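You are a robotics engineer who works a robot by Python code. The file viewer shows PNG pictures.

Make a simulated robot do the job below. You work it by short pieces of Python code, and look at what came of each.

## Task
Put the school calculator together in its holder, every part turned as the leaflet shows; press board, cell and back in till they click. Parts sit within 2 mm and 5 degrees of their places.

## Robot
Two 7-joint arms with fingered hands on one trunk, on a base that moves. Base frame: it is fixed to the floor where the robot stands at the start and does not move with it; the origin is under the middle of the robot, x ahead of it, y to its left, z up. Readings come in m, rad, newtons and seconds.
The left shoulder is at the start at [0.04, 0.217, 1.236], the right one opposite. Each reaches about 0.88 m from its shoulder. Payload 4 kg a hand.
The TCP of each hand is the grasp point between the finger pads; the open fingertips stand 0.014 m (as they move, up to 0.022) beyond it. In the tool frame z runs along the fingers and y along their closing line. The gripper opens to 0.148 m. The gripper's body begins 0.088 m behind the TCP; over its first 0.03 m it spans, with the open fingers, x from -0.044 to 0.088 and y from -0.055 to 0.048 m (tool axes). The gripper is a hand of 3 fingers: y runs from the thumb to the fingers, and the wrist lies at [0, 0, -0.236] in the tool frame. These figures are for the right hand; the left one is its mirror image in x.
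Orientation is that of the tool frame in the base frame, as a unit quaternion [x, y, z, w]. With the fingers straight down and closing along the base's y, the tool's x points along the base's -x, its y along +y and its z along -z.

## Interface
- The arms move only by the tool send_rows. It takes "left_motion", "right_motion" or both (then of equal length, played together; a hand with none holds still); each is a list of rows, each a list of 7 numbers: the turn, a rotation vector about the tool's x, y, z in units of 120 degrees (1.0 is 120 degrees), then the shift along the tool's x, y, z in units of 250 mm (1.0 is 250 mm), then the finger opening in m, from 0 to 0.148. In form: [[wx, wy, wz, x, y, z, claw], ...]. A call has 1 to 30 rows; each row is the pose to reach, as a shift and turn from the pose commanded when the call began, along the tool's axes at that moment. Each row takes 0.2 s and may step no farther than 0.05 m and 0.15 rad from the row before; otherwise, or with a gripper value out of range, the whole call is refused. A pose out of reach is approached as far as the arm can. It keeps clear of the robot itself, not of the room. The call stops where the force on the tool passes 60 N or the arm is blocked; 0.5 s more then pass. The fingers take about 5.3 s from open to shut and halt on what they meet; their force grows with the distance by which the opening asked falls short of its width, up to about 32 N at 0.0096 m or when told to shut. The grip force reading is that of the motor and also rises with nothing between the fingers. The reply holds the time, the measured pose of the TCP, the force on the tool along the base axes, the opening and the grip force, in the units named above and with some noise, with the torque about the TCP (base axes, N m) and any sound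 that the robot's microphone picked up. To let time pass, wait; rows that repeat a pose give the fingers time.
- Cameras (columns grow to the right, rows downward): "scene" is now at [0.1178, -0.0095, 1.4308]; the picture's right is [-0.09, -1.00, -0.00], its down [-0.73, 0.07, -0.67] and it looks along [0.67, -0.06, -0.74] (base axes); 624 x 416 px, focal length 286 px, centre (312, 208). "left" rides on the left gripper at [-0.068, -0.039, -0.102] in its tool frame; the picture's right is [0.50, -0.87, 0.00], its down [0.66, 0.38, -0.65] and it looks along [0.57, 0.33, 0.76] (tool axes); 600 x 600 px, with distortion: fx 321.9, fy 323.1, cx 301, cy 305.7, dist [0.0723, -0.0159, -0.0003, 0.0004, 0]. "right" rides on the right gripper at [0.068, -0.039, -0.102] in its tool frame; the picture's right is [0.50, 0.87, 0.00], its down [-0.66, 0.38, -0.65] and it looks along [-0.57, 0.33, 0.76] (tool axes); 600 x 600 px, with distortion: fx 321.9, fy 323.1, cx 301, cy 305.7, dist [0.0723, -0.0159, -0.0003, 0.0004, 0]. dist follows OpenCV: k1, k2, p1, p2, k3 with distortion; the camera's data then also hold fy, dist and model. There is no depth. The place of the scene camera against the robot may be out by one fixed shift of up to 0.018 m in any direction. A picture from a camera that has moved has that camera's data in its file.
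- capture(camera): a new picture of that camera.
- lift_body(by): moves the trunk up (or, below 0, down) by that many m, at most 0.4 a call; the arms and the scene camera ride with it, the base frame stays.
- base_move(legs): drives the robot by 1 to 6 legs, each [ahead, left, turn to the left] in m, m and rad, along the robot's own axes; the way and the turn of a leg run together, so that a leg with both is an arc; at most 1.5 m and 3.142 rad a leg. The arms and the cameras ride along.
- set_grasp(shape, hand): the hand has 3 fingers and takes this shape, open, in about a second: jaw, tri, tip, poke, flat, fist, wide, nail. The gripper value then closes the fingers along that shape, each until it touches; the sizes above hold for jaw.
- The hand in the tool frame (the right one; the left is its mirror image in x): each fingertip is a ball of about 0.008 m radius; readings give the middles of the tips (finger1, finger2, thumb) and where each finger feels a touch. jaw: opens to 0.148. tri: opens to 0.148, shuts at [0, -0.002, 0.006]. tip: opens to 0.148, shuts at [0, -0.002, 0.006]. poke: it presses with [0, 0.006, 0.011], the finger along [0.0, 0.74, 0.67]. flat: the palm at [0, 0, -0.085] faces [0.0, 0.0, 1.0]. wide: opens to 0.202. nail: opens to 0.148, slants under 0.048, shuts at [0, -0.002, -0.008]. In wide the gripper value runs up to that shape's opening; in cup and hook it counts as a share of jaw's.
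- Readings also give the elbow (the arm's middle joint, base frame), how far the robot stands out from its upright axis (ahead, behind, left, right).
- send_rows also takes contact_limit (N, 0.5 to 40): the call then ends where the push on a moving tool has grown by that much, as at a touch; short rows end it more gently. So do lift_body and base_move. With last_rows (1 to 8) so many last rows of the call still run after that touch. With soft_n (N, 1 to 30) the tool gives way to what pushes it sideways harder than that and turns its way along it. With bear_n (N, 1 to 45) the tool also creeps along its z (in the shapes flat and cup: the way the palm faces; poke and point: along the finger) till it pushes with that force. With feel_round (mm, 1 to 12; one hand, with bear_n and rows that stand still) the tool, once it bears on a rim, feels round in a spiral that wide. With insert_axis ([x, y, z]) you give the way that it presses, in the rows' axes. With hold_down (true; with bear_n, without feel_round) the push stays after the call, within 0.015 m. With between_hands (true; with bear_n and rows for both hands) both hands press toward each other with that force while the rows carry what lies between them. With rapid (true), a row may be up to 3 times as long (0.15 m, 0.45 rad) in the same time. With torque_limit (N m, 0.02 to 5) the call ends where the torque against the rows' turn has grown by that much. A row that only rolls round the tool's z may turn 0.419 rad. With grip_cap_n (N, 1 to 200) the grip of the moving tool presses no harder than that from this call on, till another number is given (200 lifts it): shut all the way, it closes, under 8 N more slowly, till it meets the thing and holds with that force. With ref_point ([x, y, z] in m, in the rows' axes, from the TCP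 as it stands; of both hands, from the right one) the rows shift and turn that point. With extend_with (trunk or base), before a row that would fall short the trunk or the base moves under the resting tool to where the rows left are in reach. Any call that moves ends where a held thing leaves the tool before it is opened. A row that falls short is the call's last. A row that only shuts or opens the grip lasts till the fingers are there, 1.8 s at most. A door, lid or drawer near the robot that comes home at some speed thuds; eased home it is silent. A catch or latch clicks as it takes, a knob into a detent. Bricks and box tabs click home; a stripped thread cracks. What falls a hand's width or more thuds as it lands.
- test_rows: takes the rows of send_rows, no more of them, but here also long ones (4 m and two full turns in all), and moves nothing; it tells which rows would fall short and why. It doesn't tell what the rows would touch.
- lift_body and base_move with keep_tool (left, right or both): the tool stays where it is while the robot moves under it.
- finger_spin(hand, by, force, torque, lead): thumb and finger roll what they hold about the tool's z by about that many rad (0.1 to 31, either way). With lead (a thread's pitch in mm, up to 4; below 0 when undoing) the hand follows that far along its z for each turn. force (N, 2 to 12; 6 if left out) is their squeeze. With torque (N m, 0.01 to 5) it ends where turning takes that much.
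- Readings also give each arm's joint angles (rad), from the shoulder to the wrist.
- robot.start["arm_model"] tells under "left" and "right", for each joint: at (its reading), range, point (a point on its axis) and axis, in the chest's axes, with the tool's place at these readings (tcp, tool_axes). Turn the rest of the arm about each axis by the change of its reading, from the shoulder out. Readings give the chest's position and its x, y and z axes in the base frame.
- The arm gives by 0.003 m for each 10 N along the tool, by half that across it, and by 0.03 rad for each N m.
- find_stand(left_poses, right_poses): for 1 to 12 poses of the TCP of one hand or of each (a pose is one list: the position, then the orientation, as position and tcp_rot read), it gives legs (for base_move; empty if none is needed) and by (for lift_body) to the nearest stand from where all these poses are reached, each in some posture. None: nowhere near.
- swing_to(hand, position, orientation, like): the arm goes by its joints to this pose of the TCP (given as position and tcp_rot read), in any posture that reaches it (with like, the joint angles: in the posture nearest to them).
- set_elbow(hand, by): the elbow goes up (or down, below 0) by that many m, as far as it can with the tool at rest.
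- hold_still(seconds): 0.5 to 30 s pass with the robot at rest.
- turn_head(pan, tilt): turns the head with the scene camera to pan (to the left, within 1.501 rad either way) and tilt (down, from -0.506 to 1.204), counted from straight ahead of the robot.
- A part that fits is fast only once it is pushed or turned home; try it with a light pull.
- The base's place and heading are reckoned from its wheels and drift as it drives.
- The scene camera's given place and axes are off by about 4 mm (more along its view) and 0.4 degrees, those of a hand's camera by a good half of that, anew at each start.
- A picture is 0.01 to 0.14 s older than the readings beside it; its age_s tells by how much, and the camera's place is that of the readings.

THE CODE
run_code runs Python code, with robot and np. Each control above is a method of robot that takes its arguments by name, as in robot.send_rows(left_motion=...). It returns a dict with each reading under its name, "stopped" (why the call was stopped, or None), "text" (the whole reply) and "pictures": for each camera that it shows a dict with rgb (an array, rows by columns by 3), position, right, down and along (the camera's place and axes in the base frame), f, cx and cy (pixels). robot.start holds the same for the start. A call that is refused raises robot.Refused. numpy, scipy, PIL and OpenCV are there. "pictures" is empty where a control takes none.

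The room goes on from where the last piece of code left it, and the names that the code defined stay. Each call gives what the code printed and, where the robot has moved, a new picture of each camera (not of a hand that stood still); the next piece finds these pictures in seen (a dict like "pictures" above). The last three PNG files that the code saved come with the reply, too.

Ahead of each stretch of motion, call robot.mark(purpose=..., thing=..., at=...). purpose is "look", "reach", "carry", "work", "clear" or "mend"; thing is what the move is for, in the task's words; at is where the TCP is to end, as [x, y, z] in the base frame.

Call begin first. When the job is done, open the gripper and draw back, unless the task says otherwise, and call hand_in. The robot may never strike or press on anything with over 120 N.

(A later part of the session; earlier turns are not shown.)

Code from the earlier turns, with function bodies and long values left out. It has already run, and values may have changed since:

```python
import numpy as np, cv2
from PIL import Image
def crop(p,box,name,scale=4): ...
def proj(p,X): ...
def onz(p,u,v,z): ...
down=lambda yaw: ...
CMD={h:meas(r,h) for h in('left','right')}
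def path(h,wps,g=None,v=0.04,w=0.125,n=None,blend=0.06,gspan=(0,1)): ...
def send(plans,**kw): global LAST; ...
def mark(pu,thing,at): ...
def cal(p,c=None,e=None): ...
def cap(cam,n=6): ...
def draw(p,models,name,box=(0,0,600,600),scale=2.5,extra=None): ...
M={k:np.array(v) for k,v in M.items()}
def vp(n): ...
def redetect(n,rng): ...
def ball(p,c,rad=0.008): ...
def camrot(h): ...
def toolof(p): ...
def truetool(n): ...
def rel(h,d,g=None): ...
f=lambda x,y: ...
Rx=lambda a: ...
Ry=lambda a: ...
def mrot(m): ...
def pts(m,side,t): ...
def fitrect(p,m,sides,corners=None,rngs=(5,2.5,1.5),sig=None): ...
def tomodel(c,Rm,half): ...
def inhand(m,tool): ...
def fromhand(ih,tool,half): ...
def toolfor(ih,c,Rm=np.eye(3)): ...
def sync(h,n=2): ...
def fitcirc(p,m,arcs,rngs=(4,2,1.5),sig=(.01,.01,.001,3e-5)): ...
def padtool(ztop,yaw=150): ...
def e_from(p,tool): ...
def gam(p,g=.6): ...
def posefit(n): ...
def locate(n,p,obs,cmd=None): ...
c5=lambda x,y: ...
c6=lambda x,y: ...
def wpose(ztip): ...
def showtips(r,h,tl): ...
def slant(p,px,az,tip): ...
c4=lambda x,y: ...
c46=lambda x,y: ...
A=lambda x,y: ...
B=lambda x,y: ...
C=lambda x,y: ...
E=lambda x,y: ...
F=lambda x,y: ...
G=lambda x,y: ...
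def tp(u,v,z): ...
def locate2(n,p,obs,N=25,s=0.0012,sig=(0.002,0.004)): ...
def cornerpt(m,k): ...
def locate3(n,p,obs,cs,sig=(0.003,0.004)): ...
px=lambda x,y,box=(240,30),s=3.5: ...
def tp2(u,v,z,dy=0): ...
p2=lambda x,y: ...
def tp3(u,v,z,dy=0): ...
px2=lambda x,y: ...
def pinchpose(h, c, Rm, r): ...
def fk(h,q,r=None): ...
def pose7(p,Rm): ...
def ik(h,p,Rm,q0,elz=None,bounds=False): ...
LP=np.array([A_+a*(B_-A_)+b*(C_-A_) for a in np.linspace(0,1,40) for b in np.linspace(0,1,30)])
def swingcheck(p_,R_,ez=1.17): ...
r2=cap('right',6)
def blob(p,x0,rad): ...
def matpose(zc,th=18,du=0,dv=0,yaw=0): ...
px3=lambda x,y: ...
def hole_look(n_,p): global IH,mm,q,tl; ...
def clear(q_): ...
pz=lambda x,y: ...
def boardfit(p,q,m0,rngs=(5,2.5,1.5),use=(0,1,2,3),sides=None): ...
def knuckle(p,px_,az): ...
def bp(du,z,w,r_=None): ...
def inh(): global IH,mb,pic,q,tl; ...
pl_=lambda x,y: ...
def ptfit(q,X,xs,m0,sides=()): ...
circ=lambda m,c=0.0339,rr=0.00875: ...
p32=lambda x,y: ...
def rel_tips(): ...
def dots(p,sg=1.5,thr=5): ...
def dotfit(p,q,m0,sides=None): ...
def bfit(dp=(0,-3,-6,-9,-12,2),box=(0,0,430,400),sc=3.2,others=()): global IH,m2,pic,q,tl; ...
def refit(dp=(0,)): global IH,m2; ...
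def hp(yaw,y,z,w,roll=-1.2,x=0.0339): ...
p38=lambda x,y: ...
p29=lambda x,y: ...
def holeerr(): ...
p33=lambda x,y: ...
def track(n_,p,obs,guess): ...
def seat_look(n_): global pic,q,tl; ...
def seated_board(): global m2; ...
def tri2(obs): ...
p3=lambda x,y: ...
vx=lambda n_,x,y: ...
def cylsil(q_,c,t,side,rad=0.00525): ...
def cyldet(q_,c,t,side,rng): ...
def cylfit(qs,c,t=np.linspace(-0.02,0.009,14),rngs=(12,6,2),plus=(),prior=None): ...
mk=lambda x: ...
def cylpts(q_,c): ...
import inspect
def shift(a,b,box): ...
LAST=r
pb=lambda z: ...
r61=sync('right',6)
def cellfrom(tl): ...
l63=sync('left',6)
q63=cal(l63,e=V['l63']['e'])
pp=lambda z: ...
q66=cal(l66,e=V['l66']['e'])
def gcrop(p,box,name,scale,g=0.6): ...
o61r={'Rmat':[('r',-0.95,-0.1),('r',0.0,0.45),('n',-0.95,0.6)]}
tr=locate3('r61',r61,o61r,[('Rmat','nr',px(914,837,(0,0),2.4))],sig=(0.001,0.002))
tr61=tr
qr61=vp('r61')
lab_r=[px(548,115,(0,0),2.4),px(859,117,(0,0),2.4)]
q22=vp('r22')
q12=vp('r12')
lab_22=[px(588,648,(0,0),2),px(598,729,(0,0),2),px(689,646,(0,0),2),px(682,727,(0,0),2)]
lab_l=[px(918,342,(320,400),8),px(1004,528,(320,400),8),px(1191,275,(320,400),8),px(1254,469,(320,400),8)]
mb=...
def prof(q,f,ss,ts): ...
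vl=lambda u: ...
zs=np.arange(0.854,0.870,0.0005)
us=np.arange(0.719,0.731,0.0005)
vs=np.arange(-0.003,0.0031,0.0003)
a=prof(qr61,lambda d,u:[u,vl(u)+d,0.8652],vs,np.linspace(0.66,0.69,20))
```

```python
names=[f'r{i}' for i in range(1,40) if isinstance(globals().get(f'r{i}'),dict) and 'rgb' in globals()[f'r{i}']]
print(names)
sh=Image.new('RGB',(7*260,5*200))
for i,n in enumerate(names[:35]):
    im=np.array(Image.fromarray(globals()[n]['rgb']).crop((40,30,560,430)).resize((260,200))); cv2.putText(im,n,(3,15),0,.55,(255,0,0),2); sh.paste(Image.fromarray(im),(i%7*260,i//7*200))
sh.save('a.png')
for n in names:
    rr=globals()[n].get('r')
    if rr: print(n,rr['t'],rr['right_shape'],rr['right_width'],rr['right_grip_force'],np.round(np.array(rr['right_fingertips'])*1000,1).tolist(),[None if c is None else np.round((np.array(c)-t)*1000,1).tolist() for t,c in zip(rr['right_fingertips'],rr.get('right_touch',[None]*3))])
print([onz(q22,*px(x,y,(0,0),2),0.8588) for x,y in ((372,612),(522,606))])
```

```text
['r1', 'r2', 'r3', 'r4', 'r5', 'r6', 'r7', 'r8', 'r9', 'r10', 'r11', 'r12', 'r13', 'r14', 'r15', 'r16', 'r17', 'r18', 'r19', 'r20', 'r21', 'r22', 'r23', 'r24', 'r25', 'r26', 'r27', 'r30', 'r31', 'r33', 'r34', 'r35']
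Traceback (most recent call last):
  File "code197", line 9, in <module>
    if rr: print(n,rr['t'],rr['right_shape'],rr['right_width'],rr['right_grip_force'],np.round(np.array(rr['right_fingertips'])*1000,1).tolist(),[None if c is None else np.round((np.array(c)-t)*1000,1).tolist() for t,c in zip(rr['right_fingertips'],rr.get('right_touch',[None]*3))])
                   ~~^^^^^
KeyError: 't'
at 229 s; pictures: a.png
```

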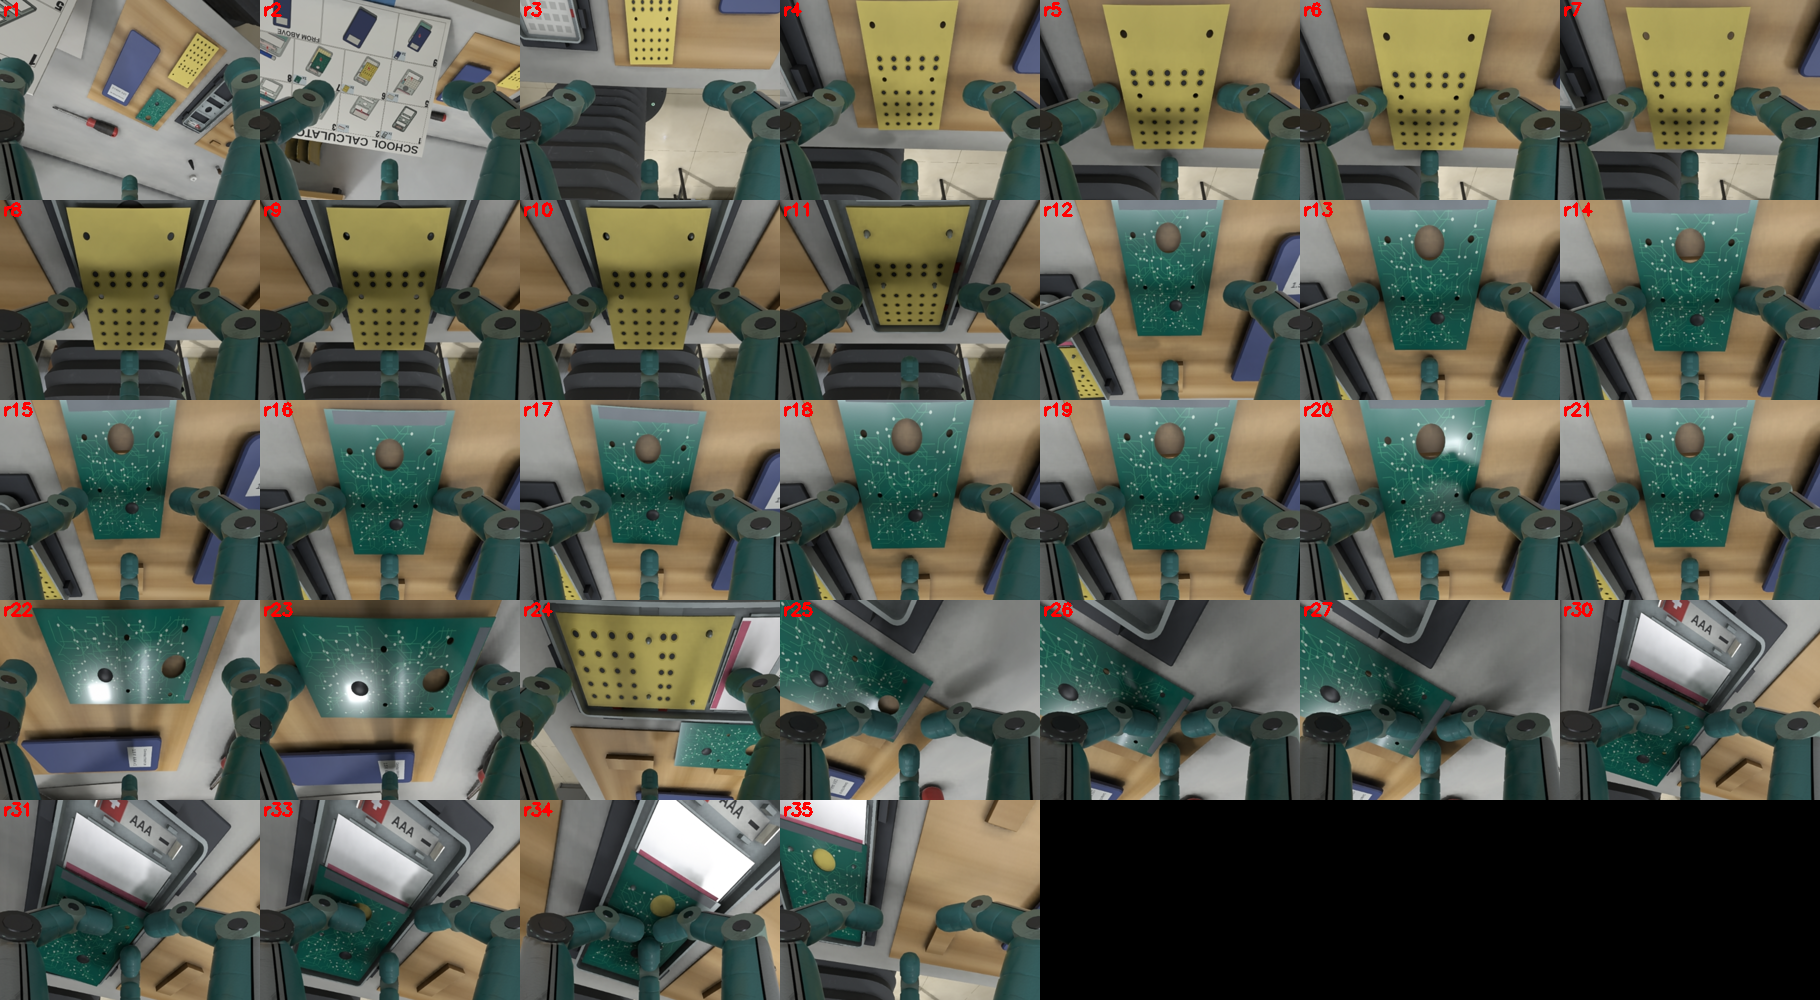

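```python
def hist(pref,h,rng):
  out=[]
  for i in rng:
    p=globals().get(f'{pref}{i}')
    if isinstance(p,dict) and 'rgb' in p:
        out.append(f'{pref}{i}'); rr=p.get('r')
        if rr and 't' in rr and h+'_fingertips' in rr: print(pref,i,rr['t'],rr.get(h+'_shape'),rr[h+'_width'],rr[h+'_grip_force'],np.round(np.array(rr[h+'_fingertips'])*1000,1).tolist(),[None if c is None else np.round((np.array(c)-t)*1000,1).tolist() for t,c in zip(rr[h+'_fingertips'],rr.get(h+'_touch',[None]*3))])
  return out
hist('r','right',range(3,28)); names=hist('l','left',range(1,40))
sh=Image.new('RGB',(7*260,5*200))
for i,n in enumerate(names[:35]):
    im=np.array(Image.fromarray(globals()[n]['rgb']).crop((90,120,510,430)).resize((260,200))); cv2.putText(im,n,(3,15),0,.55,(255,0,0),2); sh.paste(Image.fromarray(im),(i%7*260,i//7*200))
sh.save('a.png')
print([onz(q22,*px(x,y,(0,0),2),0.8588) for x,y in ((372,612),(522,606))])
Image.fromarray(r2['rgb']).rotate(180).crop((230,250,600,600)).resize((1480,1400),Image.LANCZOS).save('b.png')
```

```text
r 3 134.4 jaw 0.0931 0.1 [[47.0, 27.9, 6.4], [-46.9, 26.9, 5.3], [0.0, -54.2, 6.0]] [None, None, None]
r 4 136.0 jaw 0.0931 0.1 [[47.0, 27.9, 6.4], [-46.9, 26.9, 5.3], [0.0, -54.2, 6.0]] [None, None, None]
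r 5 137.3 jaw 0.0835 0.0 [[42.9, 24.9, 5.5], [-43.0, 25.4, 5.7], [0.0, -50.4, 5.6]] [[-0.4, 1.9, 9.2], None, None]
r 6 138.7 jaw 0.0688 1.8 [[37.1, 21.9, 5.6], [-32.8, 19.3, 6.3], [0.5, -45.4, 5.8]] [[-2.3, -3.5, 2.8], None, [2.2, 6.0, -0.1]]
r 7 140.1 jaw 0.0704 0.8 [[38.2, 22.1, 6.5], [-35.2, 20.0, 5.9], [0.5, -45.4, 5.8]] [[-3.1, -5.7, -0.8], None, [2.0, 6.2, 0.4]]
r 9 144.3 jaw 0.0684 1.0 [[36.5, 22.8, 6.3], [-32.9, 19.1, 5.5], [-0.3, -44.4, 6.2]] [[-2.6, -5.7, -0.8], None, [3.9, 5.6, -0.6]]
r 10 145.0 jaw 0.0684 1.4 [[36.5, 22.8, 6.3], [-32.9, 19.1, 5.5], [-0.3, -44.4, 6.2]] [[-1.9, -5.2, 1.1], None, [3.4, 5.0, -0.5]]
r 11 146.7 jaw 0.0819 0.1 [[42.7, 25.3, 5.7], [-41.5, 24.3, 5.3], [0.1, -48.7, 6.5]] [None, None, None]
r 12 151.9 jaw 0.092 0.1 [[47.4, 26.1, 5.8], [-47.5, 28.5, 5.9], [-0.2, -54.8, 5.6]] [None, None, None]
r 13 154.1 jaw 0.0865 0.0 [[44.0, 24.6, 5.3], [-44.7, 25.2, 6.1], [-0.5, -50.9, 5.4]] [[1.3, 2.0, 10.0], None, None]
r 14 155.6 jaw 0.073 1.0 [[40.6, 24.0, 5.7], [-34.6, 19.7, 5.6], [-0.8, -46.7, 5.5]] [[-2.7, -4.9, 3.2], [-0.4, 1.5, 9.3], [3.8, 5.3, 1.0]]
r 15 156.7 jaw 0.0716 0.0 [[38.1, 21.2, 6.1], [-37.9, 21.4, 6.1], [0.3, -44.2, 5.9]] [None, None, None]
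r 16 159.5 jaw 0.0738 5.0 [[39.4, 23.6, 6.1], [-35.3, 20.3, 5.1], [-0.4, -47.1, 5.5]] [[-3.0, -5.4, -0.3], [4.1, -1.9, 1.1], [3.7, 6.2, 1.4]]
r 17 160.9 jaw 0.0646 0.0 [[33.6, 19.8, 5.8], [-33.0, 19.4, 4.9], [-0.3, -41.5, 5.8]] [[1.2, -3.8, 8.2], None, None]
r 18 162.7 jaw 0.0857 0.0 [[44.0, 26.2, 5.2], [-43.9, 25.8, 5.3], [-0.6, -50.7, 6.5]] [None, None, [-4.4, -5.6, 6.9]]
r 19 164.1 jaw 0.0734 1.0 [[38.8, 24.5, 5.9], [-34.8, 20.2, 5.9], [0.5, -45.7, 6.1]] [[-1.7, -5.5, 2.1], [-2.1, -3.3, 9.2], [2.3, 4.9, -0.4]]
r 20 165.4 jaw 0.0698 0.2 [[38.3, 22.3, 5.6], [-38.5, 20.6, 6.1], [-0.4, -43.2, 5.8]] [None, None, None]
r 21 166.6 jaw 0.086 0.1 [[44.2, 25.2, 6.2], [-44.4, 26.0, 6.0], [-0.6, -50.8, 6.6]] [None, None, None]
r 22 170.3 jaw 0.144 0.0 [[70.0, 40.6, 5.9], [-70.0, 39.9, 5.5], [-0.1, -80.0, 6.0]] [None, None, None]
r 23 171.9 jaw 0.1317 0.0 [[64.2, 37.2, 6.0], [-64.3, 36.6, 4.9], [0.2, -74.4, 6.6]] [None, None, [4.6, -6.2, 6.4]]
r 24 178.5 jaw 0.1251 0.1 [[59.8, 34.3, 5.7], [-61.1, 34.7, 5.8], [-0.1, -70.2, 5.1]] [None, None, None]
r 25 185.2 nail 0.0262 4.6 [[15.1, 8.9, -9.9], [-15.6, 9.5, -9.9], [0.2, -19.0, -8.8]] [None, None, None]
r 26 186.4 nail 0.0211 0.0 [[15.7, 9.4, -8.0], [-16.3, 9.3, -8.7], [0.1, -19.0, -8.4]] [None, None, None]
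r 27 187.8 nail 0.0176 4.6 [[12.6, 8.4, -9.4], [-13.1, 8.2, -9.0], [0.1, -15.8, -8.7]] [[-3.1, -7.2, 7.6], [3.2, -7.2, 6.8], [1.1, 3.6, 6.6]]
l 2 12.7 nail 0.0474 0.2 [[-27.1, 15.5, -7.5], [26.8, 14.5, -7.9], [0.4, -31.3, -8.6]] [None, None, None]
l 3 14.3 nail 0.0515 0.0 [[-30.1, 17.0, -5.9], [29.4, 16.5, -5.8], [-0.5, -33.5, -5.9]] [None, None, None]
l 4 16.2 nail 0.0526 0.1 [[-29.7, 16.2, -4.8], [30.5, 16.9, -4.9], [-0.5, -33.5, -5.9]] [[1.9, -1.5, 8.8], [-3.7, -2.6, 9.1], [1.4, 2.8, 10.2]]
l 5 19.1 nail 0.0374 5.0 [[-19.2, 14.0, -8.5], [21.0, 14.2, -9.2], [0.7, -28.5, -7.7]] [[0.8, -6.6, 7.7], [-1.5, -6.7, 8.0], [-2.0, 4.4, 6.2]]
l 6 20.5 nail 0.0246 0.0 [[-16.0, 9.6, -7.9], [17.3, 10.5, -7.6], [0.7, -21.0, -7.5]] [None, None, None]
l 7 23.5 nail 0.0474 0.0 [[-27.1, 16.0, -7.6], [27.0, 15.6, -8.2], [0.1, -31.4, -7.7]] [None, None, None]
l 8 28.4 nail 0.0203 3.0 [[-20.1, 13.8, -7.8], [2.0, 0.8, -11.2], [0.4, -24.1, -7.8]] [[0.7, -5.8, 7.9], None, [-4.5, 5.2, 8.9]]
l 9 29.3 nail 0.0211 3.3 [[-21.0, 13.8, -6.5], [3.3, 1.7, -9.8], [0.2, -24.3, -6.2]] [[0.9, -6.6, 6.6], None, [-5.6, 3.9, 6.0]]
l 10 32.2 nail 0.0211 3.1 [[-21.0, 13.8, -6.5], [3.3, 1.7, -9.8], [0.2, -24.3, -6.2]] [[1.0, -6.5, 6.0], None, [-5.1, 3.7, 6.0]]
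l 11 33.6 nail 0.0211 2.7 [[-21.0, 13.8, -6.5], [3.3, 1.7, -9.8], [0.2, -24.3, -6.2]] [[1.4, -6.9, 5.3], None, [-4.7, 5.0, 6.4]]
l 12 35.1 nail 0.0211 2.9 [[-21.0, 13.8, -6.5], [3.3, 1.7, -9.8], [-0.3, -24.4, -6.9]] [[1.4, -6.0, 6.7], None, [-4.4, 4.8, 6.9]]
l 13 36.4 nail 0.0467 0.1 [[-27.3, 15.4, -6.8], [22.5, 13.5, -7.9], [0.4, -31.2, -8.7]] [None, None, [-0.5, -12.4, 4.3]]
l 14 37.6 nail 0.0445 0.0 [[-24.9, 14.1, -8.1], [24.1, 13.5, -8.1], [-0.9, -30.8, -6.9]] [None, None, [-0.5, -19.3, 0.8]]
l 15 40.4 nail 0.0345 0.1 [[-21.5, 11.7, -8.1], [22.7, 13.2, -8.4], [-0.1, -24.5, -7.3]] [None, None, None]
l 16 44.3 nail 0.0202 4.0 [[-13.5, 7.9, -10.3], [13.3, 7.3, -9.9], [0.2, -17.8, -10.6]] [[3.9, -2.9, 6.4], [-4.5, -1.4, 5.7], [0.2, 4.4, 8.0]]
l 17 45.3 nail 0.0186 4.0 [[-14.4, 7.7, -9.3], [13.2, 7.3, -9.2], [0.5, -18.0, -8.7]] [[3.4, -5.7, 6.9], [-3.2, -4.1, 5.8], [-1.2, 3.3, 6.9]]
l 18 48.3 nail 0.0168 3.9 [[-14.4, 7.7, -9.3], [13.7, 7.4, -7.9], [0.5, -18.0, -8.7]] [[4.6, -3.7, 7.5], [-4.1, -4.7, 5.8], [-0.4, 3.7, 6.2]]
l 19 50.0 nail 0.0171 3.4 [[-14.4, 7.7, -9.3], [12.7, 5.8, -8.3], [0.5, -18.0, -8.7]] [[4.9, -3.1, 7.6], [-2.4, -2.4, 6.8], [-0.1, 4.2, 6.6]]
l 20 52.1 nail 0.0274 0.0 [[-18.6, 9.1, -8.6], [17.6, 11.1, -7.6], [0.0, -24.0, -9.0]] [None, [16.3, 8.9, 1.4], [-0.1, -21.4, 3.5]]
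l 21 56.1 nail 0.0289 0.0 [[-19.0, 10.9, -8.8], [20.1, 11.5, -7.7], [-0.3, -23.0, -8.1]] [None, None, None]
l 22 57.5 nail 0.0289 0.1 [[-19.0, 10.9, -8.8], [20.1, 11.5, -7.7], [-0.3, -23.0, -8.1]] [None, None, None]
l 23 59.1 nail 0.0289 0.1 [[-19.0, 10.9, -8.8], [20.1, 11.5, -7.7], [-0.3, -23.0, -8.1]] [None, None, None]
l 24 63.2 nail 0.0055 4.9 [[-9.4, 8.1, -5.8], [0.6, -1.1, -10.5], [-0.1, -16.8, -7.8]] [[3.9, -4.0, 4.5], None, [-1.6, 3.9, 6.6]]
l 25 64.2 nail 0.0053 5.0 [[-8.2, 7.2, -6.9], [0.6, -1.1, -10.5], [-0.8, -16.1, -8.3]] [[2.1, -4.5, 5.2], None, [-1.0, 3.5, 7.3]]
l 26 68.2 nail 0.0053 4.3 [[-8.2, 7.2, -6.9], [0.6, -1.1, -10.5], [-0.8, -16.1, -8.3]] [[0.9, -4.2, 5.8], None, [-0.3, 3.1, 7.4]]
l 27 70.3 nail 0.0056 4.5 [[-8.2, 7.2, -6.9], [-0.7, -0.6, -11.5], [-0.8, -16.4, -7.8]] [[1.6, -3.8, 6.2], None, [0.9, 4.5, 7.3]]
l 28 72.1 nail 0.0255 0.1 [[-18.0, 10.7, -9.4], [17.2, 10.4, -7.9], [0.1, -21.4, -9.2]] [None, None, None]
l 29 73.2 nail 0.026 0.1 [[-18.0, 10.7, -9.4], [17.2, 10.4, -7.9], [0.7, -21.0, -7.9]] [None, [4.9, 2.1, 6.3], None]
l 30 74.1 nail 0.0259 0.2 [[-18.0, 10.7, -9.4], [18.1, 10.0, -7.7], [0.7, -21.0, -7.9]] [None, None, None]
l 31 76.4 nail 0.0592 0.1 [[-33.7, 18.9, -0.4], [32.3, 18.7, -0.7], [-0.1, -36.7, -0.9]] [None, None, None]
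l 32 77.4 nail 0.0662 0.1 [[-36.0, 19.9, 2.9], [35.6, 19.6, 2.7], [-0.6, -41.3, 3.2]] [None, None, None]
l 33 80.9 nail 0.0372 2.7 [[-30.1, 16.5, -1.8], [2.1, 0.6, -10.5], [-0.1, -31.1, -7.9]] [[2.8, -5.1, 2.0], [-3.9, -6.9, 9.1], [-0.1, 5.0, -4.3]]
l 34 83.3 nail 0.064 0.1 [[-34.6, 19.7, 2.4], [36.2, 20.1, 1.9], [0.4, -41.4, 1.9]] [None, None, None]
l 35 85.3 nail 0.0549 0.1 [[-30.0, 18.0, -4.3], [30.0, 17.9, -4.1], [-0.5, -34.9, -4.2]] [None, None, None]
l 36 86.3 nail 0.057 0.2 [[-32.1, 19.4, -1.8], [31.7, 18.6, -1.9], [-0.4, -36.3, -2.5]] [None, None, None]
l 37 90.0 nail 0.038 3.7 [[-27.0, 19.2, -4.8], [3.1, 2.4, -10.8], [0.1, -30.7, -8.3]] [[1.0, -3.8, 7.9], None, [-1.2, 3.6, 7.3]]
l 38 91.1 nail 0.038 3.2 [[-27.5, 18.1, -3.8], [3.9, 1.6, -10.3], [0.1, -30.7, -8.3]] [[-1.8, -4.7, 6.6], None, [-1.6, 3.2, 7.6]]
l 39 93.9 nail 0.0379 2.9 [[-27.5, 18.1, -3.8], [3.9, 1.6, -10.3], [0.1, -30.7, -8.3]] [[-1.9, -3.8, 7.3], None, [-0.6, 3.5, 7.4]]
[array([ 0.6199, -0.5871,  0.8588]), array([ 0.6649, -0.5867,  0.8588])]
at 229 s; pictures: a.png, b.png
```

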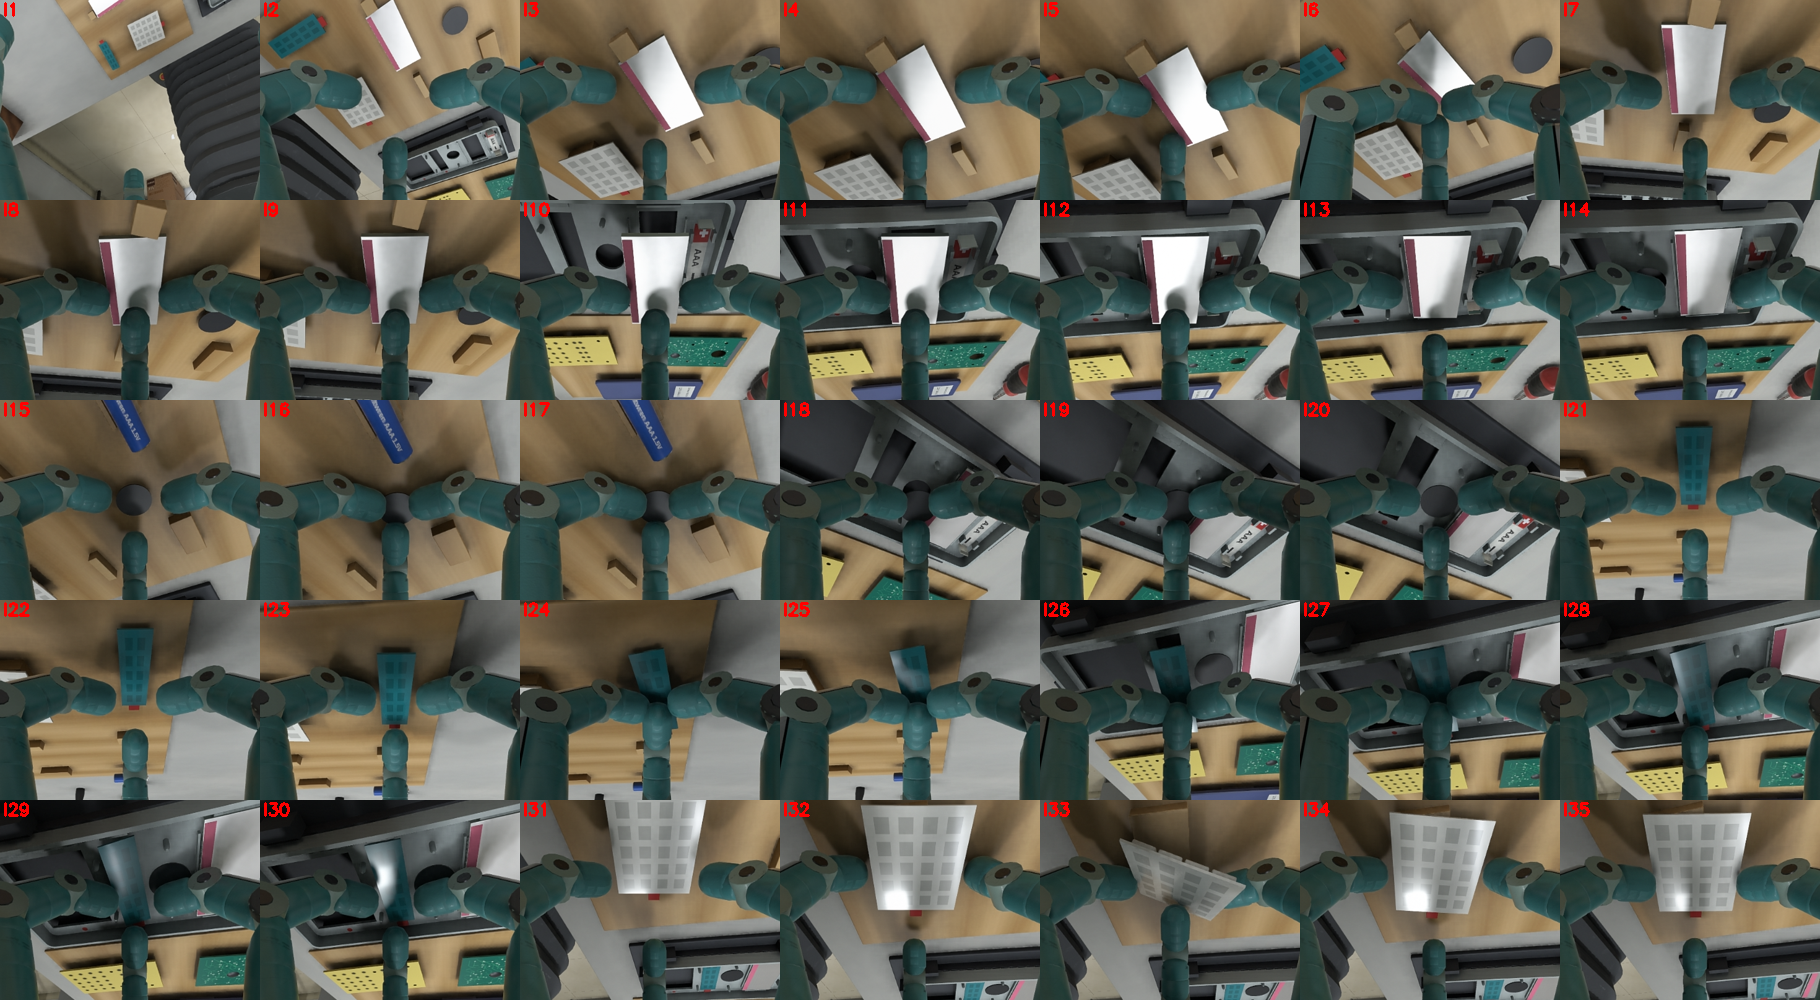

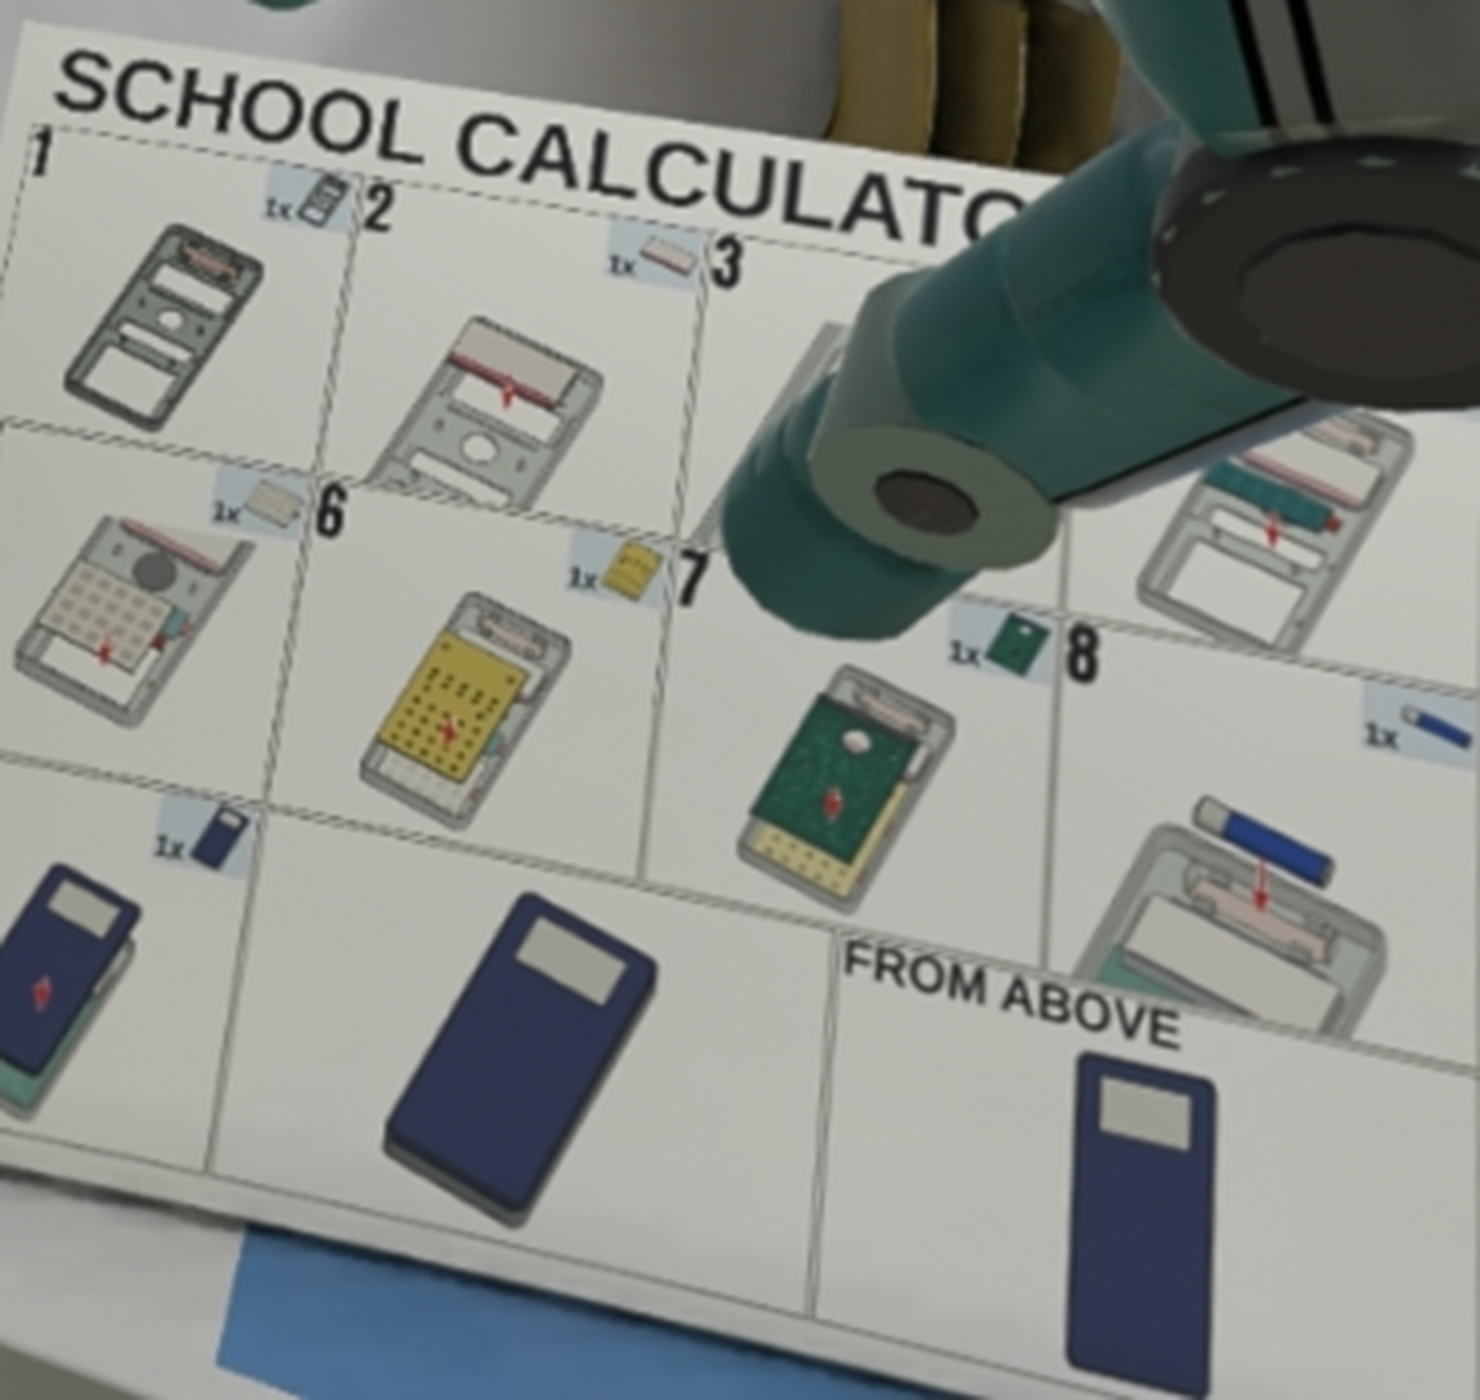

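```python
M['back']=np.array([0.6424,-0.6233,0.8651,-0.0014,0.0828,0.039])
M['label']=np.array([0.6990,-0.6234,0.8667,-0.0014,0.0151,0.0251])
qR=np.array(LAST['right_joint angles']); print(qR,clear(qR))
Rg=Ry(11)@down(149.8)
cg=np.array([0.6424-0.003,-0.6233,0.8622])
pg=pinchpose('right',cg,Rg,0.0535); print(pg)
for dz in (0.012,0.0):
    for elz in (1.25,1.28,1.31,1.33,1.35):
        q_,e=ik('right',pg+[0,0,dz],Rg,qR,elz); print(dz,elz,np.round(q_,2),round(e,4),clear(q_))
P,_=fk('right',q_); print(np.round(P,3)); print(np.round([LP.min(0),LP.max(0)],3),LP[np.argmin(np.linalg.norm(LP-P[5],axis=1))])
s66=cap('scene',6); crop(s66,(380,100,624,340),'a.png',5)
P,_=fk('right',qR); print(np.round(P,3))
```

```text
[ 1.669  0.857 -2.21   1.901 -2.03   1.194 -0.321] (array([ 0.47 , -0.814,  1.316]), 0.239, 0.093)
[ 0.6143 -0.6232  0.8732]
0.012 1.25 [ 1.4   0.79 -1.94  1.62 -1.99  1.44 -0.63] 0.0 (array([ 0.483, -0.794,  1.25 ]), 0.184, 0.051)
0.012 1.28 [ 1.53  0.74 -2.17  1.62 -1.82  1.26 -0.58] 0.0 (array([ 0.498, -0.782,  1.28 ]), 0.192, 0.058)
0.012 1.31 [ 1.65  0.66 -2.39  1.62 -1.64  1.08 -0.55] 0.0 (array([ 0.514, -0.763,  1.31 ]), 0.204, 0.069)
0.012 1.33 [ 1.72  0.59 -2.54  1.62 -1.48  0.95 -0.55] 0.0001 (array([ 0.525, -0.744,  1.33 ]), 0.215, 0.079)
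0.012 1.35 [ 1.78  0.5  -2.71  1.62 -1.28  0.8  -0.59] 0.0001 (array([ 0.538, -0.718,  1.35 ]), 0.227, 0.089)
0.0 1.25 [ 1.41  0.77 -2.    1.6  -1.95  1.37 -0.61] 0.0 (array([ 0.488, -0.789,  1.25 ]), 0.18, 0.047)
0.0 1.28 [ 1.54  0.71 -2.23  1.6  -1.78  1.2  -0.56] 0.0 (array([ 0.504, -0.775,  1.28 ]), 0.188, 0.056)
0.0 1.31 [ 1.65  0.62 -2.46  1.6  -1.57  1.   -0.54] 0.0001 (array([ 0.521, -0.752,  1.31 ]), 0.2, 0.068)
0.0 1.33 [ 1.72  0.54 -2.62  1.6  -1.39  0.86 -0.56] 0.0001 (array([ 0.533, -0.73 ,  1.33 ]), 0.211, 0.079)
0.0 1.35 [ 1.78  0.43 -2.8   1.6  -1.13  0.7  -0.64] 0.0002 (array([ 0.548, -0.698,  1.349]), 0.226, 0.091)
[[ 0.213 -0.483  1.309]
 [ 0.213 -0.553  1.309]
 [ 0.311 -0.599  1.329]
 [ 0.548 -0.698  1.349]
 [ 0.602 -0.682  1.274]
 [ 0.659 -0.623  1.104]
 [ 0.649 -0.623  1.05 ]
 [ 0.614 -0.623  0.873]]
[[ 0.49  -1.167  0.85 ]
 [ 0.665 -0.731  1.14 ]] [ 0.6203 -0.7319  1.13  ]
[[ 0.213 -0.483  1.309]
 [ 0.213 -0.553  1.309]
 [ 0.284 -0.636  1.316]
 [ 0.47  -0.814  1.316]
 [ 0.532 -0.765  1.266]
 [ 0.611 -0.625  1.166]
 [ 0.611 -0.625  1.111]
 [ 0.611 -0.625  0.931]]
at 229 s; pictures: a.png
```

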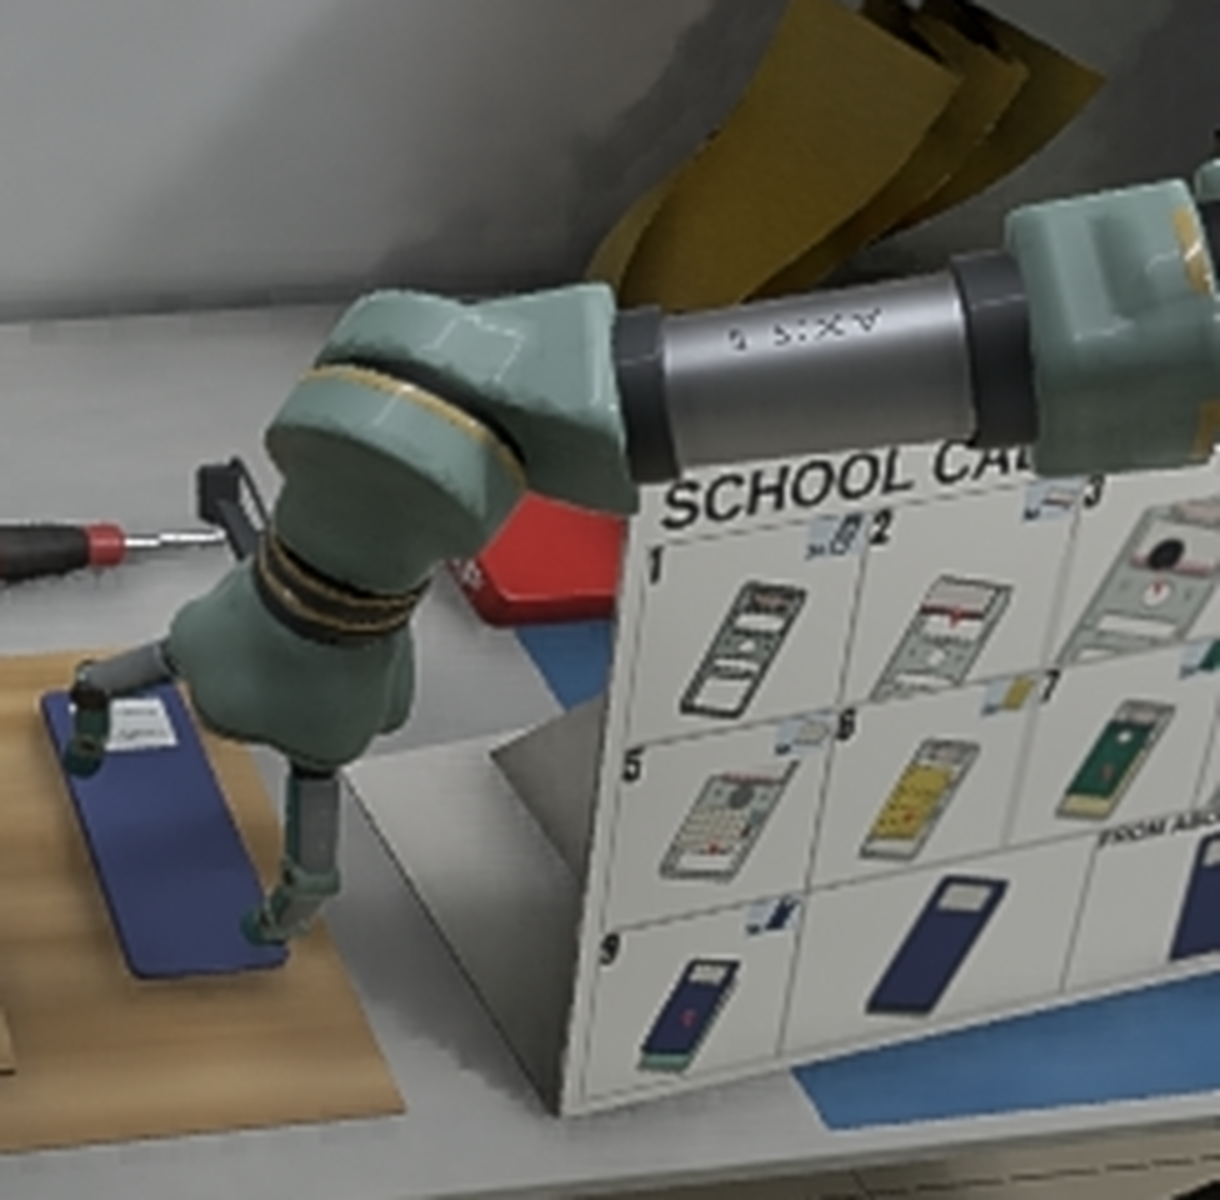

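```python
offR=CMD['right'][0]-tr61[0]; print(offR)
ph2=pg+[0.001,0.001,0.010]
mark('reach','back',ph2)
r=robot.set_elbow(hand='right',by=0.055); LAST=r; print(r['stopped'],r['right_elbow'],clear(np.array(r['right_joint angles'])))
rowsL=path('left',[(np.array([0.66,-0.18,0.925]),down(100))],n=7)
rowsR=path('right',[(ph2,Rg)],g=0.102,n=7)
r=send({'left':rowsL,'right':rowsR})
print(r['right_elbow'],clear(np.array(r['right_joint angles'])))
l67=sync('left',8); r67=sync('right',8)
draw(cal(r67),[M['Rmat'],M['back'],M['label']],'a.png',(0,0,600,450),2.4)
draw(cal(l67),[M['Lmat'],M['rimo'],M['hold'],M['dispS'],M['Rmat'],M['back']],'b.png',(100,250,500,550),3.5)
```

```text
[0.0018 0.0014 0.0002]
None [0.6655, -0.6402, 1.3675] (array([ 0.495, -0.781,  1.368]), 0.265, 0.102)
t=231.7 stop=None left p=[ 0.6611 -0.1821  0.9264] yaw=99.47 tilt=[-0.006  -0.1619] F=[-0.3151 -0.0261  0.6   ] Tq=[-0.0268  0.0168  0.03  ] w=0.0385 gf=0.0
   tips [[-0.0244, 0.014, -0.008], [0.0245, 0.0143, -0.0079], [0.0008, -0.0284, -0.0074]] q [1.529, 0.545, -1.979, 1.73, -2.073, 1.361, 1.002]
   extra {"left joints allow a turn about the tool's z of": [4.014, -2.618], "right joints allow a turn about the tool's z of": [3.665, -2.443]}
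    []
t=231.7 stop=None right p=[ 0.6149 -0.6228  0.8832] yaw=149.90 tilt=[-0.2153 11.4655] F=[-1.0899 -0.2491 -0.6   ] Tq=[ 0.0607 -0.0045  0.    ] w=0.1028 gf=0.0
   tips [[0.0509, 0.0295, 0.0062], [-0.0509, 0.0301, 0.0058], [0.0, -0.059, 0.0062]] q [1.627, 0.693, -2.33, 1.642, -1.702, 1.141, -0.538]
   extra {"left joints allow a turn about the tool's z of": [4.014, -2.618], "right joints allow a turn about the tool's z of": [3.665, -2.443]}
    []
[0.6748, -0.6245, 1.3005] (array([ 0.508, -0.769,  1.303]), 0.202, 0.069)
read [ 661.8 -180.7  925.4] 99.39 [ 0.12 -0.09]  cmd [ 660. -180.  925.] 100.0 [ 0. -0.]
read [ 614.8 -621.4  883.6] 149.84 [-0.16 11.44]  cmd [ 615.3 -622.2  883.2] 149.8 [ 0. 11.]
at 232 s; pictures: scene, right, left, a.png, b.png
```

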